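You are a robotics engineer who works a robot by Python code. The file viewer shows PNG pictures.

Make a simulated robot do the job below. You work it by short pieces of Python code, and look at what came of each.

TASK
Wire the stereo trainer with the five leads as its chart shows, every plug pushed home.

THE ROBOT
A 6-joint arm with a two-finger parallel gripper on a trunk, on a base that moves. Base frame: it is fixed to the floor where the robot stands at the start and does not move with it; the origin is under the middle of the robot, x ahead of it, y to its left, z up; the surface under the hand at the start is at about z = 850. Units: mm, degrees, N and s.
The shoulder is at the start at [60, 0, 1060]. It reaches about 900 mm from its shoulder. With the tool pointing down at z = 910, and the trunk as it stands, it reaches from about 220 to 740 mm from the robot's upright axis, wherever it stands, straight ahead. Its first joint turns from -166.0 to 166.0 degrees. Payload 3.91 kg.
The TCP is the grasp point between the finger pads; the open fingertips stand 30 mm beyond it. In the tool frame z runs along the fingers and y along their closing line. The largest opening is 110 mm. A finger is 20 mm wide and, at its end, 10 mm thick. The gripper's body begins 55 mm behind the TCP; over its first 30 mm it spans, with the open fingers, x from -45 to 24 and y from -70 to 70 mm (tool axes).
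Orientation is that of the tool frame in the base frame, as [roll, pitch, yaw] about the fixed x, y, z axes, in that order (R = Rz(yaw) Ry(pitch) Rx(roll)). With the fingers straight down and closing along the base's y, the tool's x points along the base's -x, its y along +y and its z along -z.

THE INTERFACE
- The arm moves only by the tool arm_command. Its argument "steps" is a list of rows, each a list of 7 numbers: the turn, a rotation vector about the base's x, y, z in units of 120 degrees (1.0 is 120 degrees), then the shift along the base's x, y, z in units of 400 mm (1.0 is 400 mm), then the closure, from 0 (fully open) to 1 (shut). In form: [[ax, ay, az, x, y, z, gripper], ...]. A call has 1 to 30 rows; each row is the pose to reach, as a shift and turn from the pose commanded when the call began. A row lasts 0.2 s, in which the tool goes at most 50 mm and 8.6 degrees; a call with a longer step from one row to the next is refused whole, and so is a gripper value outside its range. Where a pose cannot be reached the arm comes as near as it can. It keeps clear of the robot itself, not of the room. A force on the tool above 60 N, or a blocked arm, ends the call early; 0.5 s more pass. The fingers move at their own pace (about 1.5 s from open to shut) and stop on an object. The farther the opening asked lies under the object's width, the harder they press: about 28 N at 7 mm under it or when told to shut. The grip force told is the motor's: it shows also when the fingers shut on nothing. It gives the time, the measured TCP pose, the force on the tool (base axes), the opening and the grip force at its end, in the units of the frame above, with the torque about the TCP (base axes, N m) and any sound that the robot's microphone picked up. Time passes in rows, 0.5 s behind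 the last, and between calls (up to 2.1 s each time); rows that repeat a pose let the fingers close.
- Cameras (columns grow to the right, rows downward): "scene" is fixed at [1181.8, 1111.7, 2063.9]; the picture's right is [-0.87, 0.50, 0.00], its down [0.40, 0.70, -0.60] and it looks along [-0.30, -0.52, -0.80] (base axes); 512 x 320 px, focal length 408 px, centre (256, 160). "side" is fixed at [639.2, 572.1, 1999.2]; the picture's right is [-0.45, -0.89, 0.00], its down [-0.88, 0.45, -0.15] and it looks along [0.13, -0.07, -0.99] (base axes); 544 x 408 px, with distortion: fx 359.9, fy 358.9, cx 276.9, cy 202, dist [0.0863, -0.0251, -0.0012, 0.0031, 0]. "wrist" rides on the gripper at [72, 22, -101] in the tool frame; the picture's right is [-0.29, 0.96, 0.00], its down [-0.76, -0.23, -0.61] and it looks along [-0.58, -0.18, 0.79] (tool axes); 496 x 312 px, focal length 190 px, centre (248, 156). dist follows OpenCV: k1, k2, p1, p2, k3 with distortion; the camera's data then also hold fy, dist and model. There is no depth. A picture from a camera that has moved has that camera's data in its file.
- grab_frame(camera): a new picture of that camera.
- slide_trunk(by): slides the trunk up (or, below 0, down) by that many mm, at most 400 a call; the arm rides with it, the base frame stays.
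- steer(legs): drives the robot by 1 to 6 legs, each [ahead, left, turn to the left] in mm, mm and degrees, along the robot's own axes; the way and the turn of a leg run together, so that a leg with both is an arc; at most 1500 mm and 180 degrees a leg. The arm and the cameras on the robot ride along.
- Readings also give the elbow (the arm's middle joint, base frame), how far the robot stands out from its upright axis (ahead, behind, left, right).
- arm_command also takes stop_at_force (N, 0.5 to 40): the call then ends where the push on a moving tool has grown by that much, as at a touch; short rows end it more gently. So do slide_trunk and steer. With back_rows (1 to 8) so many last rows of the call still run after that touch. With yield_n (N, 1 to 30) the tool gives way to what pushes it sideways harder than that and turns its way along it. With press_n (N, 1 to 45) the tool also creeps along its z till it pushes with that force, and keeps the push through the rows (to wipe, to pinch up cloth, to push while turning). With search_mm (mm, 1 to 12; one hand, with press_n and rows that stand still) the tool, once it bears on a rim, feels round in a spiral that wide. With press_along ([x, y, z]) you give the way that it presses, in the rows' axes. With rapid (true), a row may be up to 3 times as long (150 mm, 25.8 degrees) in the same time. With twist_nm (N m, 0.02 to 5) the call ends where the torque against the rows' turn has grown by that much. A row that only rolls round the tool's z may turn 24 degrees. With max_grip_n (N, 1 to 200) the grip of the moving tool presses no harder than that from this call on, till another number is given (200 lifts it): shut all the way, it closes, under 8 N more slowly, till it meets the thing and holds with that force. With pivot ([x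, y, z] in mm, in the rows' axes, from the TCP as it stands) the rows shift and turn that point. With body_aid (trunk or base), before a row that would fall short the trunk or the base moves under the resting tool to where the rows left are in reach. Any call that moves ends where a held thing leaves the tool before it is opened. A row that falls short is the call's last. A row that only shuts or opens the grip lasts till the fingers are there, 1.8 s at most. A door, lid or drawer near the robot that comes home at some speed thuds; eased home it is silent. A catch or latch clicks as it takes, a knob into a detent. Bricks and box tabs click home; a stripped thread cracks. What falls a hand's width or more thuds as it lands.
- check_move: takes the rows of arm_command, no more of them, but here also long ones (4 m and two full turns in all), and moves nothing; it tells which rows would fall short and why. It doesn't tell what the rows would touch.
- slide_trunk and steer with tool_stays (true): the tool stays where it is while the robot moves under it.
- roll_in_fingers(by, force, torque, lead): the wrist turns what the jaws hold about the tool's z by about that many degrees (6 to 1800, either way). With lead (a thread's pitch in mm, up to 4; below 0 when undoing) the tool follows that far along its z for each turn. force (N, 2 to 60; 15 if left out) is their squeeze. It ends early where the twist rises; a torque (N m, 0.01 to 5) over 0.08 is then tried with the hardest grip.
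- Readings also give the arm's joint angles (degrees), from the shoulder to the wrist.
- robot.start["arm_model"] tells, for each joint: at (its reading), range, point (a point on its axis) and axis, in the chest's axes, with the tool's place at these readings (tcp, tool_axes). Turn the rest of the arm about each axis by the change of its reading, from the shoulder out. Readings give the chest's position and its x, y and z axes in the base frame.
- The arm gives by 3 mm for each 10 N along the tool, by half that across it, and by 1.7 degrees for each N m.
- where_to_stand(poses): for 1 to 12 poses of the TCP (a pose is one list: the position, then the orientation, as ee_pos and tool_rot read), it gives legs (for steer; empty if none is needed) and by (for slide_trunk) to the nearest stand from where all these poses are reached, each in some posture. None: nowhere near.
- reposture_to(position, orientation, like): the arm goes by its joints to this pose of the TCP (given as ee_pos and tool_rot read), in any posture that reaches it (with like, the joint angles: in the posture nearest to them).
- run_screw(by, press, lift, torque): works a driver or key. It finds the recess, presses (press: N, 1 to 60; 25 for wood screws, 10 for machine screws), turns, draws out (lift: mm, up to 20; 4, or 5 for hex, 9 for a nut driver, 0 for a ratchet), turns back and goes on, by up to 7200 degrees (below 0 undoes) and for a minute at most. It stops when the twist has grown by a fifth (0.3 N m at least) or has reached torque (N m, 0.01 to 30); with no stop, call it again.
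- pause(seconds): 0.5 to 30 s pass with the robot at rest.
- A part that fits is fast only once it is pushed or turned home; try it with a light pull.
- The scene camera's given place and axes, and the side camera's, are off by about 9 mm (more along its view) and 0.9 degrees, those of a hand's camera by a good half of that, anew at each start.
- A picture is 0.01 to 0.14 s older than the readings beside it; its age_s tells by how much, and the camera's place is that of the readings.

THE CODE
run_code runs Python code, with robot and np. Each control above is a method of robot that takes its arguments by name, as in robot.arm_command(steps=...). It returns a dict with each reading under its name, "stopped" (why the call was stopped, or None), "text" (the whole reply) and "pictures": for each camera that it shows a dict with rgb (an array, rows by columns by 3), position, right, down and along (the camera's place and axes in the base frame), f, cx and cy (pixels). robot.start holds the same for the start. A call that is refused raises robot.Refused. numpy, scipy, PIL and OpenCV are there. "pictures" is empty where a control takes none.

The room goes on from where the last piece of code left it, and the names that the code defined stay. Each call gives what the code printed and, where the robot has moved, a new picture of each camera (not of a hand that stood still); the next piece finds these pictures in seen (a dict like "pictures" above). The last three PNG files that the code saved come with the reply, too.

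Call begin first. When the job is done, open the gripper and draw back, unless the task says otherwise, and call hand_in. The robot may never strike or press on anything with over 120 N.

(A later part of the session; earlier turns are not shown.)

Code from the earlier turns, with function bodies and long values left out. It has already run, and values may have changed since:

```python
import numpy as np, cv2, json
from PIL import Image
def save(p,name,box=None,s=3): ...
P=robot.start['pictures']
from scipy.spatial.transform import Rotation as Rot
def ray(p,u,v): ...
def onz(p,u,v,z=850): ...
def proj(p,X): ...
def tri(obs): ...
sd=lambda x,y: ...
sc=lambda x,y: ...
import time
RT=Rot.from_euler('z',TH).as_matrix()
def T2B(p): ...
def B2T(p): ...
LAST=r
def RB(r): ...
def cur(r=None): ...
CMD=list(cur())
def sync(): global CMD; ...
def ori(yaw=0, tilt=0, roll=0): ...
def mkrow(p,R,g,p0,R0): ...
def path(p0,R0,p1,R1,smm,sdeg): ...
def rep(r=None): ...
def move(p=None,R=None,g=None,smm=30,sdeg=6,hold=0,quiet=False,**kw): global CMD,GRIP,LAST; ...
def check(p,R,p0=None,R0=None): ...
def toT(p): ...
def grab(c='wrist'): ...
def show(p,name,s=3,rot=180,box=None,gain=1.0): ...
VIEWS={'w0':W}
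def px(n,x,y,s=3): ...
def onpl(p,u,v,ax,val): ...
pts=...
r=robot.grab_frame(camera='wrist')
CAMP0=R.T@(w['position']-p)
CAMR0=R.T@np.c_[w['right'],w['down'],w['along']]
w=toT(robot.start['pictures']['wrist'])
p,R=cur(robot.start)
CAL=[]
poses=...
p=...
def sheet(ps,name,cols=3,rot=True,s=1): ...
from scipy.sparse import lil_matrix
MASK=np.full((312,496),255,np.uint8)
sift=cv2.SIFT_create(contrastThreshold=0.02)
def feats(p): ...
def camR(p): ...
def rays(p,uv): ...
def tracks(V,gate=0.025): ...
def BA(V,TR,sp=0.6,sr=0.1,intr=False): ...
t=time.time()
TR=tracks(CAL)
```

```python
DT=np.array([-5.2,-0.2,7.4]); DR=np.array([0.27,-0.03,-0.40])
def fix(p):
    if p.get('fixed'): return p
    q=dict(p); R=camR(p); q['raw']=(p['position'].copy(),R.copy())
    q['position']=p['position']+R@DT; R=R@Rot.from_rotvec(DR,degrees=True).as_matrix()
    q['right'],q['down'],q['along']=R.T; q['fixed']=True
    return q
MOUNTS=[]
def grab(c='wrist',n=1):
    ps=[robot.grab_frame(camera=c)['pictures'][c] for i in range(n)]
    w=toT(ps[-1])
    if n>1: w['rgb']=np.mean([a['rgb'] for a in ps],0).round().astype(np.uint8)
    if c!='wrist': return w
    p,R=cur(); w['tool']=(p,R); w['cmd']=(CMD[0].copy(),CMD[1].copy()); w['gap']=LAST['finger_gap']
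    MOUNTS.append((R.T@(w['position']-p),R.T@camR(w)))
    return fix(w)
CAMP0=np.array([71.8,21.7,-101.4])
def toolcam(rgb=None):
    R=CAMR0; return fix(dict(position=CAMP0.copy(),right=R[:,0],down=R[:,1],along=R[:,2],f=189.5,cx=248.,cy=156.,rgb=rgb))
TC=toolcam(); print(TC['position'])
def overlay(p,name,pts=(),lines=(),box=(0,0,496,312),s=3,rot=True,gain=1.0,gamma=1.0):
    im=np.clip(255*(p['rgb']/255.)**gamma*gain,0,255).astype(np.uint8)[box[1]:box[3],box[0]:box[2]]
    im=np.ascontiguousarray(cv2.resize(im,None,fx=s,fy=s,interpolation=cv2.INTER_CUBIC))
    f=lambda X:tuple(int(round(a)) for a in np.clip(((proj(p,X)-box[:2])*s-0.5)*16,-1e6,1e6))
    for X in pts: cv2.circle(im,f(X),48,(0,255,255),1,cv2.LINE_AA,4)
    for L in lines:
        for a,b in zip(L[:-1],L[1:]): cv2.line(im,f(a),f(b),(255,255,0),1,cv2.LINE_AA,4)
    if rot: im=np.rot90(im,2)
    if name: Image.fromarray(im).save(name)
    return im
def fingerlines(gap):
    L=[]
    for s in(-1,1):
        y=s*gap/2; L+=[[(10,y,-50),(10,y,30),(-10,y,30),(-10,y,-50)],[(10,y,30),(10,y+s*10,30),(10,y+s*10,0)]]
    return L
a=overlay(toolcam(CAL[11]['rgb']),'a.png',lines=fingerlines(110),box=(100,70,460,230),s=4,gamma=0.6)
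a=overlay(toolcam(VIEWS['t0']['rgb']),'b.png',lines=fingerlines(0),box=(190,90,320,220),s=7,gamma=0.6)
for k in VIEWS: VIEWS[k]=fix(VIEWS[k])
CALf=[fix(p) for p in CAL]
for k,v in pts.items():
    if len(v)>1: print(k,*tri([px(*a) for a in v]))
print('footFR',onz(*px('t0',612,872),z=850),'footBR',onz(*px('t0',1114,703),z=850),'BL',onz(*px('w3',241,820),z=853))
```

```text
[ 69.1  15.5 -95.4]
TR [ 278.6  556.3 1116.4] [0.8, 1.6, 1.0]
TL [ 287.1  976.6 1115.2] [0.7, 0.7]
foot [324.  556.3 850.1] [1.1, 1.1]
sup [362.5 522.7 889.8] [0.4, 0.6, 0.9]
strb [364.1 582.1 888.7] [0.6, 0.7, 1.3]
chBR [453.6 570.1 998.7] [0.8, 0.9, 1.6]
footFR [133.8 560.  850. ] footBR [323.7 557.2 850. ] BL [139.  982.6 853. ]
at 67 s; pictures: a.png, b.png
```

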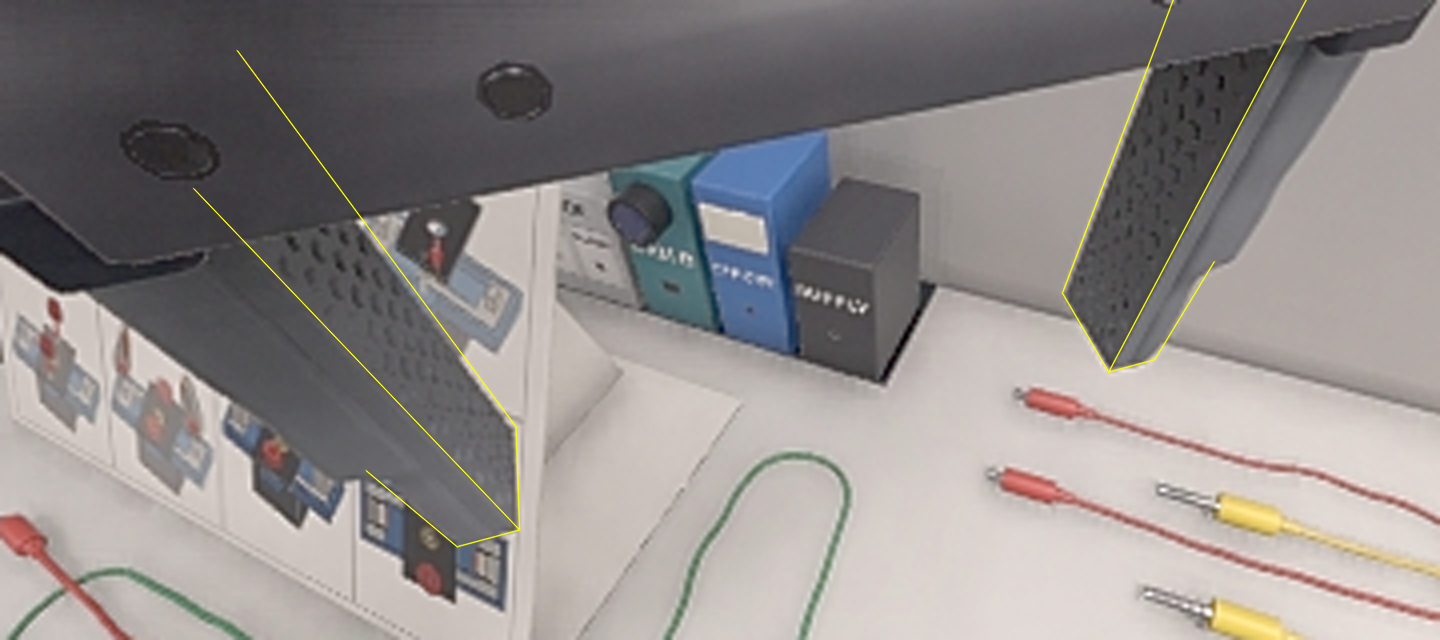

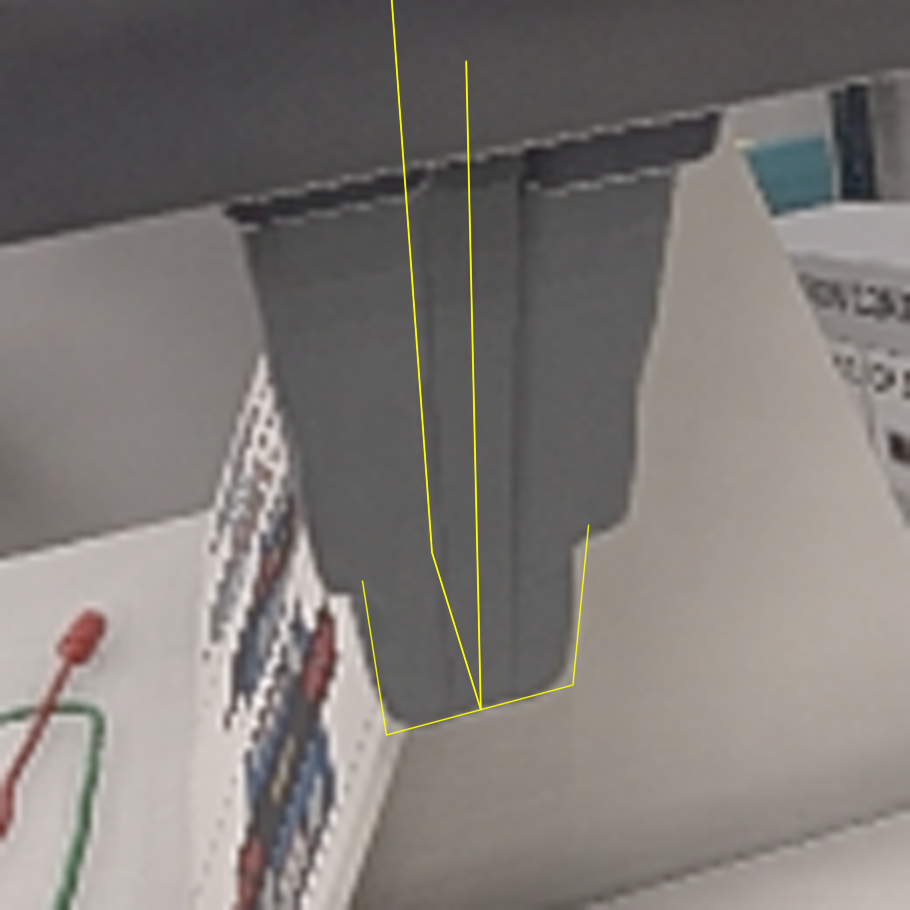

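```python
def ortho(p,z,w0,w1,u0,u1,res=1.0):
    ws=np.arange(w1,w0,-res)-res/2; us=np.arange(u1,u0,-res)-res/2
    Wg,Ug=np.meshgrid(ws,us,indexing='ij'); X=np.stack([Wg,Ug,np.full_like(Wg,z)],-1)
    return sample(p,X)
def sample(p,X):
    d=X-p['position']; zz=d@p['along']; x=d@p['right']/zz; y=d@p['down']/zz
    if 'dist' in p:
        k1,k2,p1,p2,k3=p['dist']; r2=x*x+y*y; g=1+k1*r2+k2*r2**2+k3*r2**3
        x,y=x*g+2*p1*x*y+p2*(r2+2*x*x), y*g+p1*(r2+2*y*y)+2*p2*x*y
    mx=(p['cx']+p['f']*x-0.5); my=(p['cy']+p.get('fy',p['f'])*y-0.5); mx[zz<1]=-10
    return cv2.remap(p['rgb'],mx.astype(np.float32),my.astype(np.float32),cv2.INTER_CUBIC)
def grid(im,w1,u1,res,step,lab=True):
    im=np.ascontiguousarray(im); H,Wd=im.shape[:2]; ov=im.copy()
    for w in np.arange(np.floor(w1/step)*step,w1-H*res,-step):
        y=int(round((w1-w)/res)); cv2.line(ov,(0,y),(Wd,y),(0,255,255),1); cv2.putText(im,str(int(w)),(2,y-2),0,0.4,(0,0,255),1)
    for u in np.arange(np.floor(u1/step)*step,u1-Wd*res,-step):
        x=int(round((u1-u)/res)); cv2.line(ov,(x,0),(x,H),(0,255,255),1); cv2.putText(im,str(int(u)),(x+2,12),0,0.4,(0,0,255),1)
    return cv2.addWeighted(im,0.8,ov,0.2,0)
def oshow(p,name,z,w0,w1,u0,u1,res=0.25,step=10):
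    im=grid(ortho(p,z,w0,w1,u0,u1,res),w1,u1,res,step)
    if name: Image.fromarray(im).save(name)
    return im
move([290,320,980],ori(-30,0))
move([300,330,920],ori(-10,0))
VIEWS['r1']=grab(n=2); oshow(VIEWS['r1'],'a.png',856,240,420,220,460,0.2)
move([200,420,1020],ori(0,0))
move([90,485,920],ori(0,0))
VIEWS['g1']=grab(n=2); oshow(VIEWS['g1'],'b.png',856,20,160,420,660,0.2)
show(VIEWS['g1'],'c.png')
```

```text
t 69.4 p [289.3 320.8 979.2] z [0.0, 0.0, -1.0] y [0.503, 0.864, 0.0] F [-0.1  0.1  0.7] gap 109.9 0.1 q [14.4, 64.7, 0.0, 29.9, 0.0, 85.3, 16.0] stop None {}
t 70.6 p [298.8 330.4 920.3] z [0.004, 0.001, -1.0] y [0.177, 0.984, 0.002] F [ 0.4 -0.4  0.1] gap 109.9 0.1 q [13.5, 69.3, 0.0, 31.1, 0.2, 79.3, -3.2] stop None {}
t 73.1 p [ 200.1  418.9 1020.5] z [0.002, -0.0, -1.0] y [0.003, 1.0, 0.0] F [ 0.4 -0.1 -0.7] gap 109.9 0.0 q [6.8, 43.4, 0.0, 62.2, 0.2, 74.4, -6.5] stop None {}
OFF [17.7 -6.4 12.9] time_s: 74.8
ee_pos: [653.7, 400.3, 932.9]
tool_rot: [-177.1, 3.6, 148.9]
force: [26.5, -36.0, 21.9]
torque: [-1.95, 0.13, 2.34]
finger_gap: 110.0
finger_force: 0.5
joint angles: [-1.0, 35.7, 0.0, 93.0, -3.7, 47.4, -0.3]
elbow: [443.1, 552.0, 1371.8]
joints allow a turn about the tool's z of: [170.0, -170.0]
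trunk travel left (down, up): [-500.0, 90.0]
robot x, y, heading: [240.0, 689.1, -34.6]
stands out: [550.0, 296.0, 296.0, 296.0]
chest position: [240.5, 691.4, 1059.9]
chest axes: [[0.8204, -0.5718, -0.0031], [0.5718, 0.8204, 0.0005], [0.0023, -0.0022, 1.0]]
t 74.8 p [107.7 478.6 932.9] z [0.066, -0.046, -0.997] y [-0.065, 0.997, -0.05] F [ 42.4 -14.3  21.9] gap 110.0 0.5 q [-1.0, 35.7, 0.0, 93.0, -3.7, 47.4, -0.3] stop None {}
at 75 s; pictures: scene, wrist, side, a.png, b.png, c.png
```

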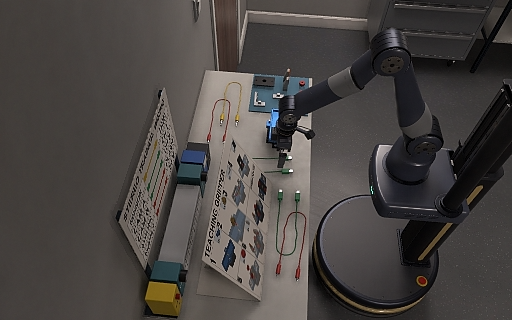

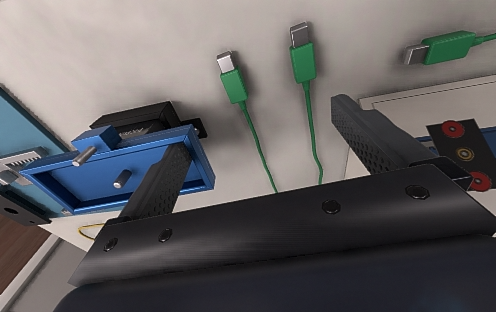

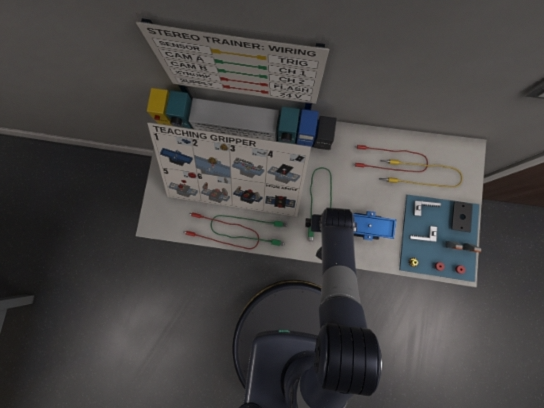

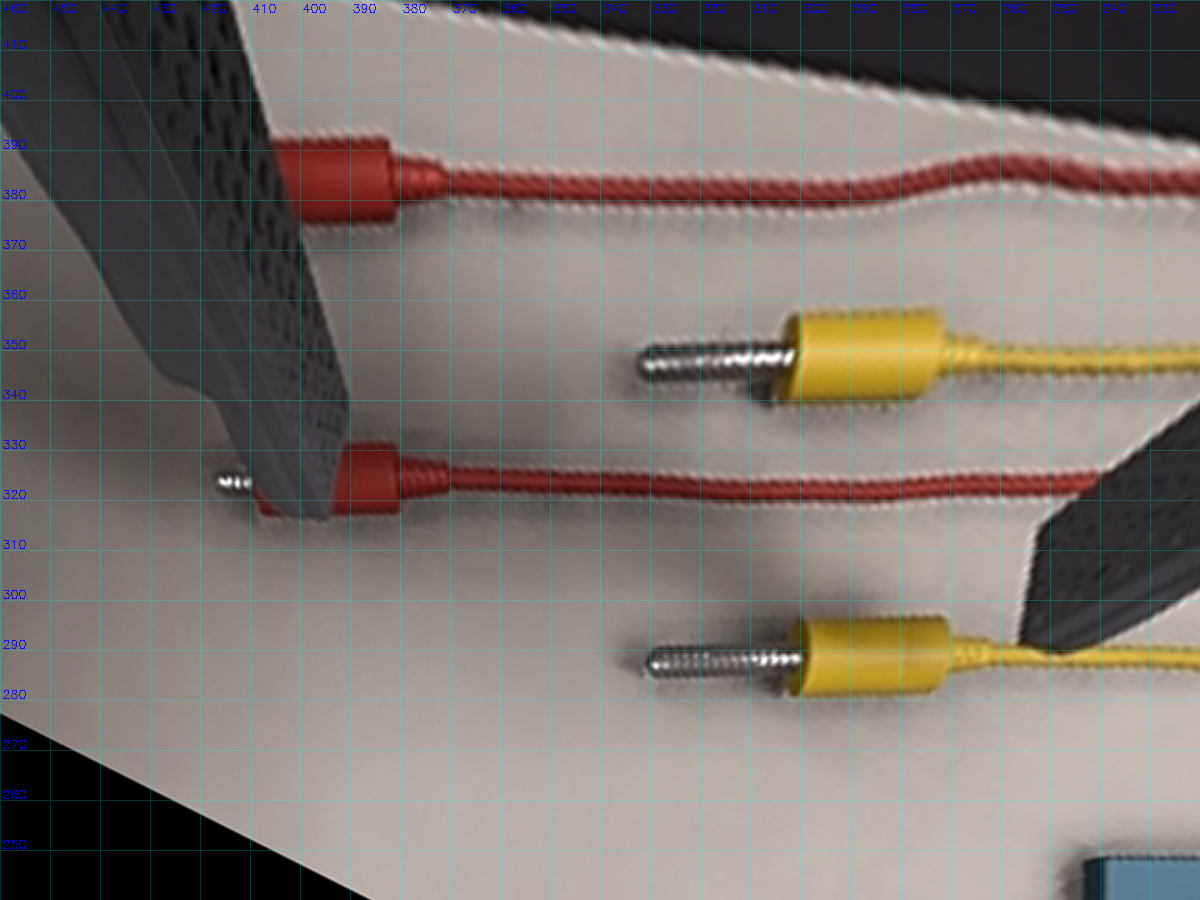

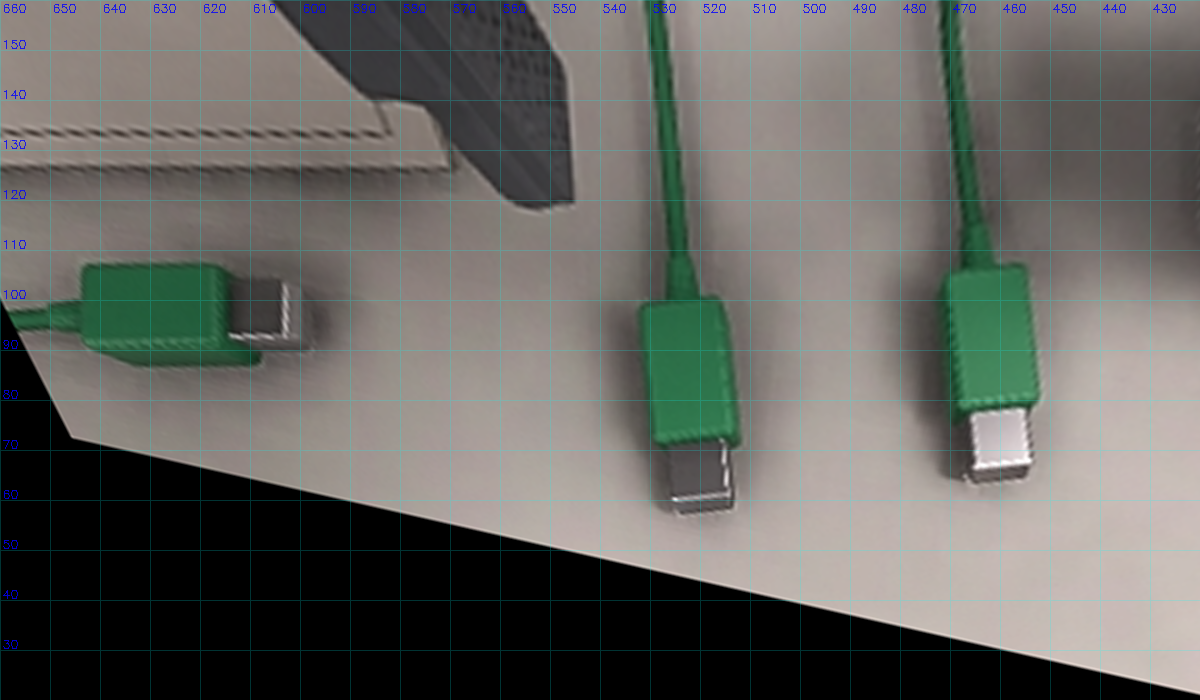

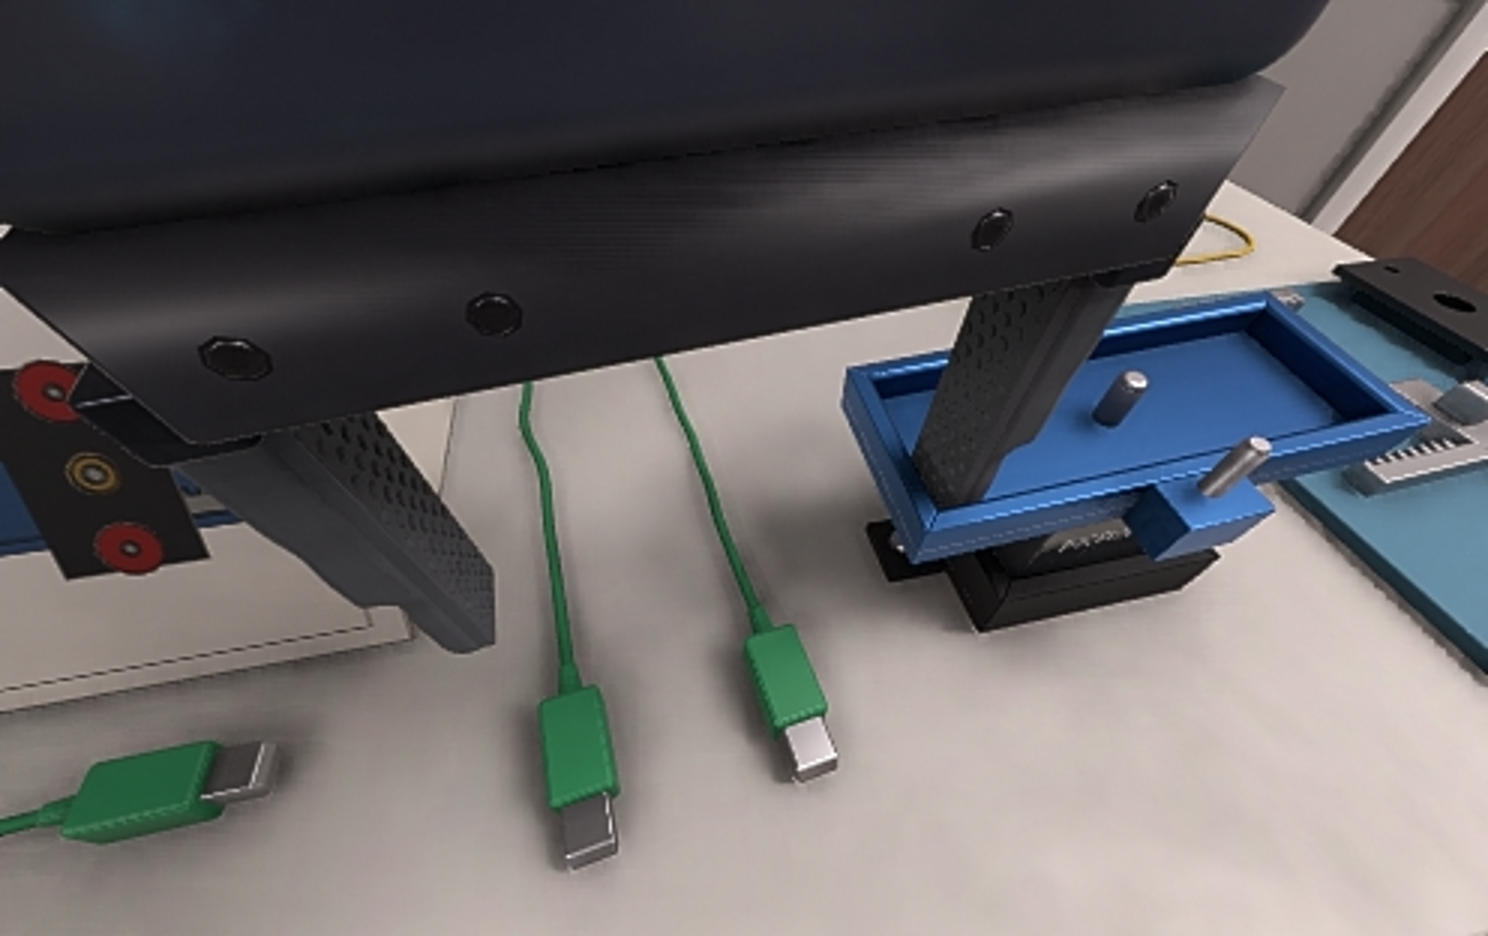

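```python
CMD=[np.array([90.,485,920]),ori(0,0)]
move([112,474,942],smm=35)
move([115,480,1020])
print(LAST['text'])
save(grab('side'),'a.png',(300,150,500,290),6)
save(P['side'],'b.png',(300,150,500,290),6)
```

```text
t 75.4 p [112.9 474.3 941.9] z [0.016, -0.003, -1.0] y [-0.019, 1.0, -0.003] F [ 4.8  0.9 -0.4] gap 109.9 0.1 q [1.0, 36.9, 0.0, 88.7, -0.1, 53.4, -1.9] stop None {}
t 77.1 p [ 114.2  479.  1021.1] z [0.0, 0.0, -1.0] y [0.002, 1.0, 0.0] F [ 0.5 -0.6 -0.1] gap 109.9 0.0 q [0.5, 30.4, 0.0, 83.4, 0.2, 66.2, -0.2] stop None {}
time_s: 77.1
ee_pos: [659.3, 396.9, 1021.1]
tool_rot: [180.0, 0.0, 144.9]
force: [0.1, -0.8, -0.1]
torque: [-0.01, 0.0, 0.01]
finger_gap: 109.9
finger_force: 0.0
joint angles: [0.5, 30.4, 0.0, 83.4, 0.2, 66.2, -0.2]
elbow: [416.9, 565.6, 1387.7]
joints allow a turn about the tool's z of: [170.0, -170.0]
trunk travel left (down, up): [-500.0, 90.0]
robot x, y, heading: [240.0, 692.0, -34.5]
stands out: [560.0, 296.0, 296.0, 296.0]
chest position: [238.2, 692.9, 1060.1]
chest axes: [[0.8208, -0.5713, -0.0008], [0.5713, 0.8208, -0.0004], [0.0009, -0.0001, 1.0]]
at 77 s; pictures: scene, wrist, side, a.png, b.png
```

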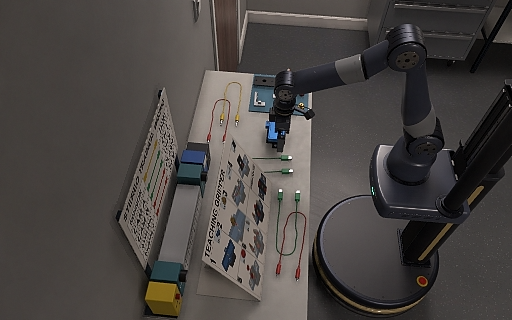

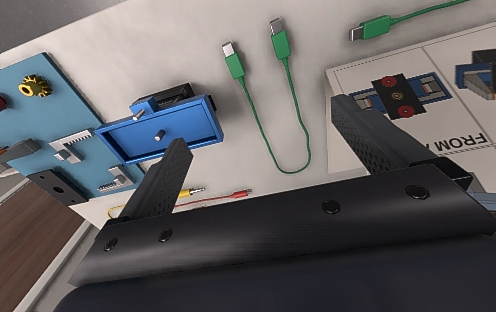

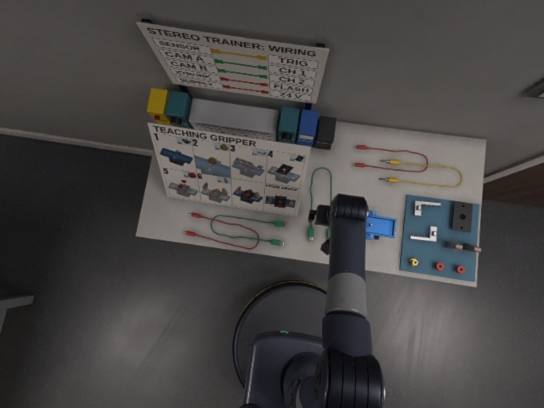

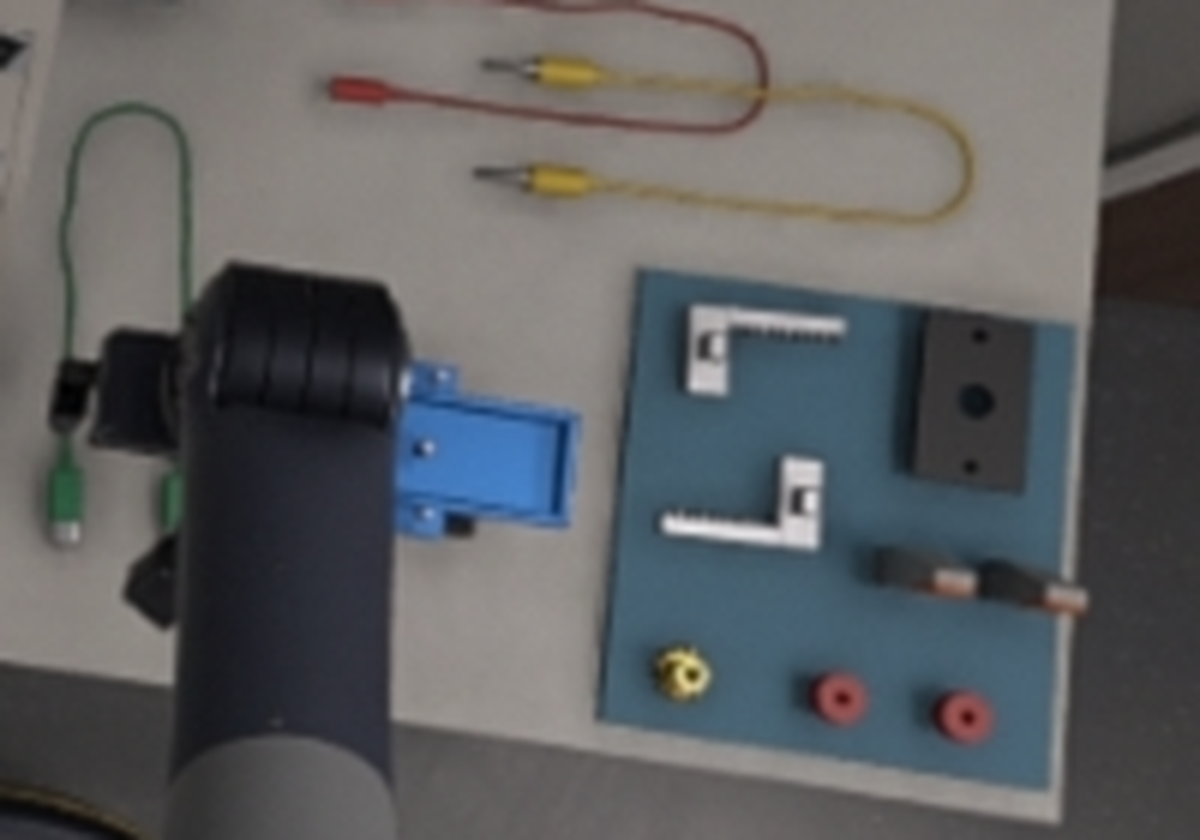

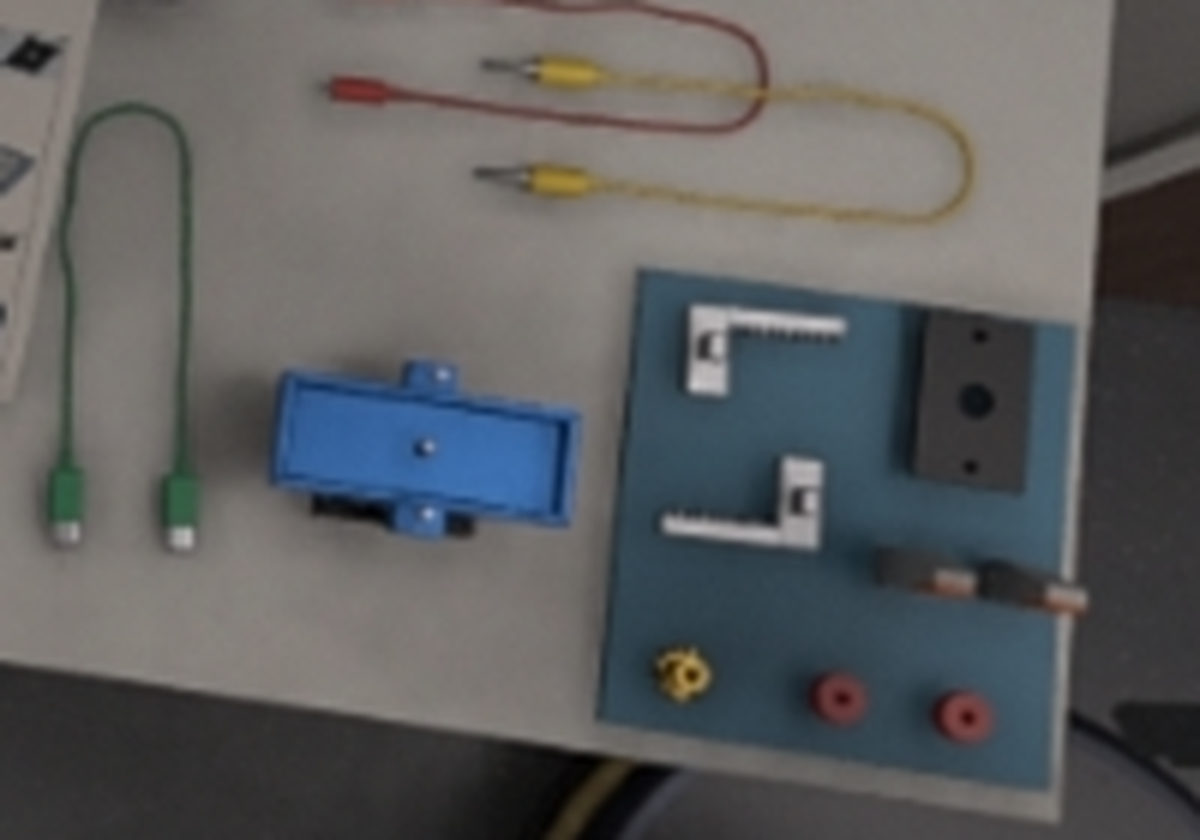

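```python
AM=robot.start['arm_model']
JI=[0,1,3,4,5,6]
def chest(r=None):
    r=r or LAST
    return B2T(r['chest position']),RT.T@np.array(r['chest axes']).T
AX=np.array(AM['axis'],float)[JI]; AX/=np.linalg.norm(AX,axis=1,keepdims=True); PT=np.array(AM['point'],float)[JI]; Q0=np.array(AM['at'])[JI]; RG=np.array(AM['range'])[JI]
def fk(q,ch):
    R=np.eye(3);t=np.zeros(3);pts=[];axs=[]
    Rs=Rot.from_rotvec(AX*np.radians(q-Q0)[:,None]).as_matrix()
    for i in range(6):
        pts.append(R@PT[i]+t);axs.append(R@AX[i])
        t=t+R@(PT[i]-Rs[i]@PT[i]);R=R@Rs[i]
    p=R@AM['tcp']+t; Rt=R@np.array(AM['tool_axes']).T
    return ch[0]+ch[1]@p,ch[1]@Rt,ch[0]+np.array(pts)@ch[1].T,np.array(axs)@ch[1].T
def ik(p,R,q,ch):
    q=np.array(q,float)
    for it in range(40):
        a,b,pts,axs=fk(q,ch); e=np.r_[p-a,200*Rot.from_matrix(R@b.T).as_rotvec()]
        if np.linalg.norm(e)<0.3: break
        J=np.r_[np.cross(axs,a-pts).T,200*axs.T]
        d=np.linalg.solve(J.T@J+25*np.eye(6),J.T@e); d*=min(1,0.3/np.abs(d).max()); q+=np.degrees(d)
    return q,np.linalg.norm(e)
def qnow(): return np.array(LAST['joint angles'])[JI]
a=fk(qnow(),chest()); print(a[0],cur()[0],a[2],B2T(LAST['elbow']))
def boxpts(lo,hi,st=9):
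    g=[np.linspace(l,h,max(2,int(np.ceil((h-l)/st))+1)) for l,h in zip(lo,hi)]
    G=np.stack(np.meshgrid(*g,indexing='ij'),-1).reshape(-1,3)
    return G[((np.abs(G-lo)<1e-6)|(np.abs(G-hi)<1e-6)).any(1)]
def cylpts(a,b,r,st=14):
    a=np.array(a,float);b=np.array(b,float);d=b-a;L=np.linalg.norm(d);d/=L
    e=np.cross(d,[1,0,0] if abs(d[0])<0.8 else [0,1,0]);e/=np.linalg.norm(e);f=np.cross(d,e)
    th=np.linspace(0,2*np.pi,max(8,int(2*np.pi*r/st)),endpoint=False); ring=r*(np.outer(np.cos(th),e)+np.outer(np.sin(th),f))
    return np.vstack([(a+d*s+ring) for s in np.linspace(0,L,max(2,int(L/st)+1))]+[a+ring/2,b+ring/2])
HB=dict(body=np.vstack([boxpts([-45,-70,-85],[24,70,-55]),boxpts([-32,-55,-135],[32,55,-85]),boxpts([-62,-35,-130],[-30,35,-70])]),
        wrist=cylpts([0,0,-135],[0,0,-205],47),cam=np.vstack([cylpts([69,17,-95],[95,25,-130],22,9),cylpts([85,22,-120],[30,5,-140],14,9)]))
def handpts(gap):
    F=[]
    for s in(-1,1):
        for z0,z1,t in((0,30,10),(-25,0,14),(-55,-25,21)):
            y=sorted([s*gap/2,s*(gap/2+t)]); F.append(boxpts([-10,y[0],z0],[10,y[1],z1],7))
    return dict(HB,fingers=np.vstack(F))
def obox(lo,hi,p=(0,0,0),R=np.eye(3)):
    lo=np.array(lo,float);hi=np.array(hi,float); return (np.array(p)+R@((lo+hi)/2),R,(hi-lo)/2)
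def Rz(a): return Rot.from_euler('z',a,degrees=True).as_matrix()
def Ry(a): return Rot.from_euler('y',a,degrees=True).as_matrix()
WORLD=dict(table=obox([-3,-5,0],[470,1080,850]),wall=obox([463,-2000,0],[600,3000,3000]),chart=obox([448,565,850],[465,995,1285]),
  supply=obox([360,490,850],[460,550,951]),strobe=obox([360,552,850],[460,675,981]),ctrl=obox([362,675,850],[460,935,960]),left=obox([364,930,850],[460,1070,981]),
  lensB=obox([340,625,938],[365,662,975]),lensA=obox([344,945,938],[368,990,975]),housing=obox([72,285,850],[178,442,940]),mat=obox([12,0,850],[250,246,880]),stand=obox([80,20,850],[135,135,975]))
def set_easel(p,yaw):
    # p: middle of the foot's front edge
    R=Rz(yaw); p=np.array([p[0],p[1],850.])
    WORLD['eboard']=obox([-1,-211,0],[6,211,307],p,R@Ry(30)); WORLD['efoot']=obox([0,-211,0],[190,211,3],p,R)
    for i,y in enumerate((-130,130)):
        WORLD['eg%d'%i]=obox([30,y-4,0],[140,y+4,90],p,R); WORLD['eh%d'%i]=obox([-25,y-4,0],[0,y+4,200],p+R@[173,0,0],R@Ry(-22))
set_easel([134,783],-1)
def sdist(X,b):
    q=np.abs((X-b[0])@b[1])-b[2]; return np.linalg.norm(np.maximum(q,0),axis=1)+np.minimum(q.max(1),0)
def clear(p,R,gap,q=None,ch=None,skip=(),extra=None):
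    parts={k:p+v@R.T for k,v in handpts(gap).items()}
    if extra is not None: parts['held']=p+extra@R.T
    rad={}
    if q is not None:
        _,_,pts,axs=fk(q,ch)
        parts['fore']=np.linspace(pts[2],pts[4],14);rad['fore']=55
        parts['upper']=np.linspace(pts[1],pts[2],10);rad['upper']=70
        parts['wj']=np.linspace(pts[4]-axs[4]*25,pts[4]+axs[4]*25,3);rad['wj']=50
    out={}
    for k,X in parts.items():
        for n,b in WORLD.items():
            if n in skip or (k,n) in skip: continue
            out[(k,n)]=sdist(X,b).min()-rad.get(k,0)
    return out
def plan(way,gap=None,skip=(),ch=None,q=None,start=None,extra=None,verbose=True):
    gap=LAST['finger_gap'] if gap is None else gap
    ch=ch or chest(); q=qnow() if q is None else q; p0,R0=start or CMD; worst={}; lim=1e9; err=0
    for p1,R1 in way:
        p1=np.array(p1,float)
        for p,R in path(p0,R0,p1,R1,15,5):
            q,e=ik(p,R,q,ch); err=max(err,e); lim=min(lim,np.minimum(q-RG[:,0],RG[:,1]-q).min())
            for k,d in clear(p,R,gap,q,ch,skip,extra).items(): worst[k]=min(worst.get(k,1e9),d)
        p0,R0=p1,R1
        if verbose>1: print('   q',q)
    w=sorted(worst.items(),key=lambda a:a[1])[:3]
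    if verbose: print('plan: clear',[(a,b,round(float(d))) for (a,b),d in w],'limit',round(lim),'err',round(err,1),'q',q)
    return w[0][1],lim,err,q
def go(way,g=None,margin=8,skip=(),extra=None,**kw):
    gap=max(LAST['finger_gap'],0 if g is None else 110*(1-g))
    d,lim,err,q=plan(way,gap,skip,extra=extra)
    if d<margin or lim<1 or err>2: raise RuntimeError('path refused by my own check')
    for i,(p,R) in enumerate(way):
        r=move(p,R,g,quiet=i<len(way)-1,**kw)
        if r['stopped'] or np.linalg.norm(CMD[0]-p)>0.01: rep(); raise RuntimeError('stopped on the way')
    return r
def frame(z,y):
    z=np.array(z,float);z/=np.linalg.norm(z);y=np.array(y,float);y-=z*(y@z);y/=np.linalg.norm(y);return np.c_[np.cross(y,z),y,z]
print(B2T(P['scene']['position']))
Rv=frame([1,0,-0.1],[0,0.58,0.81])
t=time.time()
go([([60,500,1250],ori(0,10)),([170,760,1400],Rv)],g=0.85);print(time.time()-t)
S1=grab('scene',3)
p,R=cur(); H=handpts(LAST['finger_gap'])
c=proj(S1,p-100*R[:,2]).astype(int); bx=(max(0,c[0]-100),max(0,c[1]-70),c[0]+100,c[1]+70)
overlay(S1,'a.png',box=bx,s=7,rot=False,gamma=0.6,lines=[[p+R@v for v in L] for L in ([(-45,70,-55),(24,70,-55),(24,70,-85),(-45,70,-85),(-45,70,-55)],[(10,18,30),(10,18,-55)],[(-10,18,30),(-10,18,-55)],[(0,0,30),(0,0,-205)],[(-62,35,-130),(-62,35,-70)],[(69,17,-95),(95,25,-130)])])
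```

```text
[ 112.8  477.5 1021.1] [ 114.2  479.  1021.1] [[-340.9  479.6  894.6]
 [-340.8  479.5 1060.3]
 [-182.3  478.5 1389.3]
 [ -96.1  478.  1318.4]
 [ 112.9  476.7 1226.1]
 [ 112.9  477.  1156.1]] [-181.1  478.2 1387.7]
[ 132.2 1364.3 2063.9]
plan: clear [('fingers', 'housing', 64), ('fingers', 'eboard', 87), ('body', 'eboard', 99)] limit 25 err 0.3 q [-42.3  17.1  67.2 -75.7  43.9 129.9]
t 83.2 p [ 168.   758.  1401.7] z [0.995, -0.003, -0.097] y [0.08, 0.588, 0.805] F [-0.3 -0.1  0.3] gap 16.8 0.1 q [-42.1, 16.5, 0.0, 67.7, -75.8, 43.8, 129.7] stop None {}
4.872974157333374
at 83 s; pictures: scene, wrist, side, a.png
```

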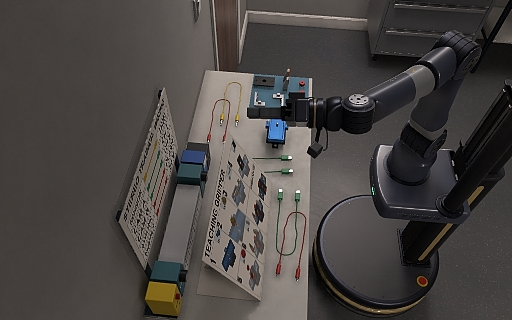

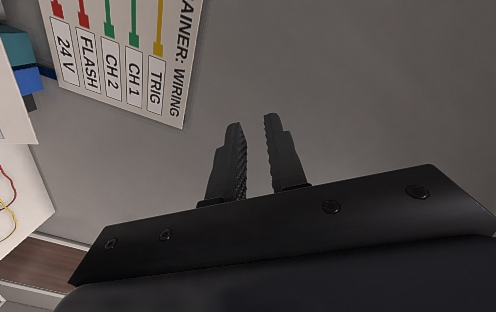

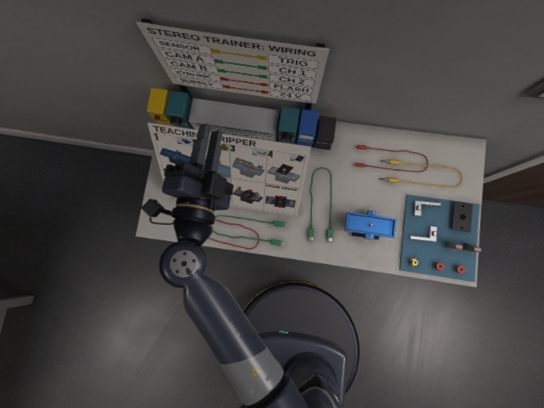

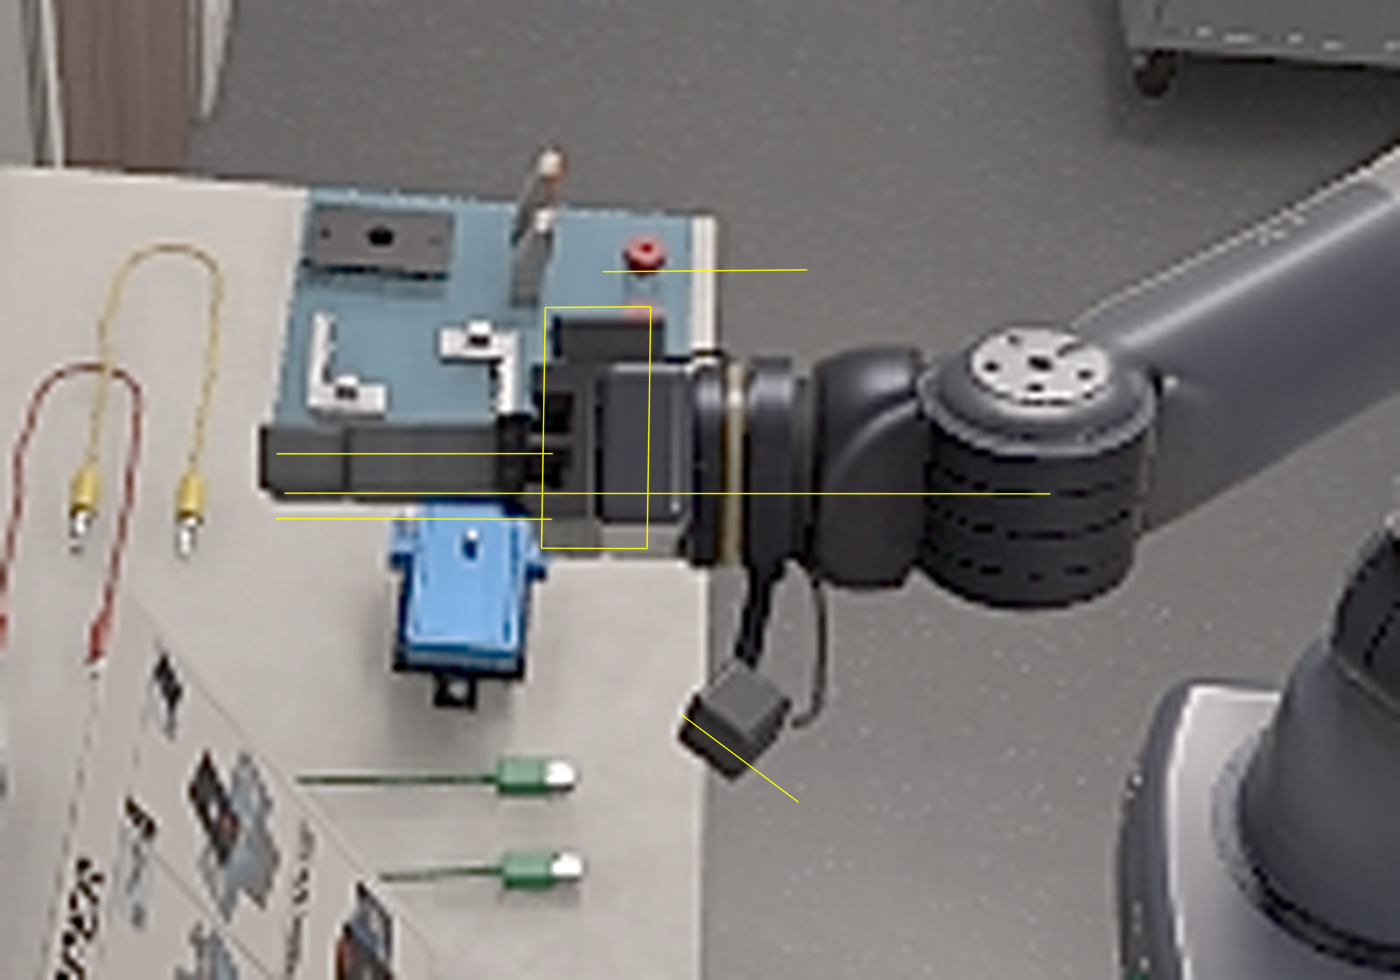

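```python
HB=dict(body=np.vstack([boxpts([-24,-70,-95],[24,70,-55]),boxpts([-45,-45,-93],[-24,45,-55]),boxpts([-45,-70,-85],[-24,70,-55],20)]),
        wrist=cylpts([0,0,-95],[0,0,-205],37),cam=np.vstack([cylpts([69,17,-97],[88,24,-122],19,9),cylpts([80,22,-130],[30,5,-140],10,9)]))
go([([100,760,1300],ori(0,20,-40)),([100,800,1200],ori(80,0))],g=0)
V1=grab()
go([([130,860,1200],ori(20,0))])
V2=grab()
oshow(V1,'a.png',850,-60,500,700,1150,0.6,50)
oshow(CALf[12],'b.png',850,-60,520,-50,650,0.6,50)
oshow(CALf[14],'c.png',850,-60,520,-50,650,0.6,50)
```

```text
plan: clear [('fingers', 'eboard', 132), ('body', 'eboard', 177), ('fingers', 'eh1', 186)] limit 12 err 0.0 q [-35.8  40.   36.9   0.  103.1 -44.1]
t 89.9 p [ 101.2  799.2 1199.2] z [-0.003, 0.002, -1.0] y [-0.986, 0.168, 0.003] F [-0.   0.4  0.4] gap 110.0 0.0 q [-35.4, 39.8, 0.0, 37.3, 0.2, 102.9, -44.5] stop None {}
plan: clear [('fingers', 'eboard', 127), ('body', 'eboard', 164), ('fingers', 'eh1', 170)] limit -2 err 0.3 q [-38.7  57.6   5.7   0.  116.7  18.9]
Traceback (most recent call last):
  File "code20", line 6, in <module>
    go([([130,860,1200],ori(20,0))])
    ~~^^^^^^^^^^^^^^^^^^^^^^^^^^^^^^
  File "code19", line 90, in go
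    if d<margin or lim<1 or err>2: raise RuntimeError('path refused by my own check')
                                   ^^^^^^^^^^^^^^^^^^^^^^^^^^^^^^^^^^^^^^^^^^^^^^^^^^
RuntimeError: path refused by my own check
at 90 s; pictures: scene, wrist, side
```

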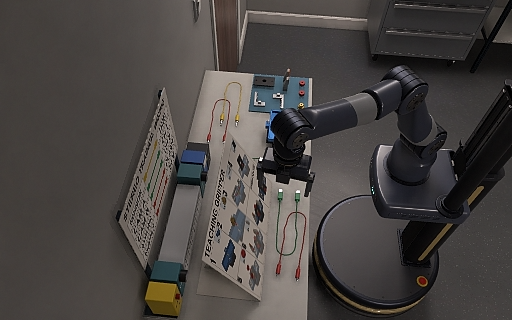

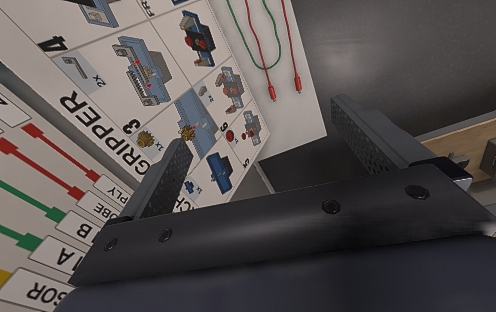

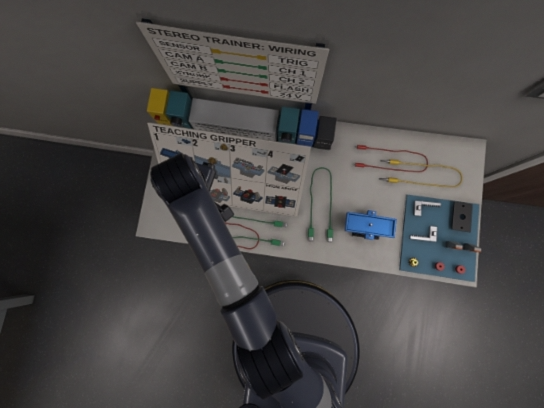

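```python
oshow(V1,'a.png',850,-60,300,700,1150,0.5,50)
oshow(CALf[12],'b.png',850,-60,520,-50,650,0.6,50)
oshow(CALf[14],'c.png',850,-60,520,-50,650,0.6,50)
```

```text
at 90 s; pictures: a.png, b.png, c.png
```

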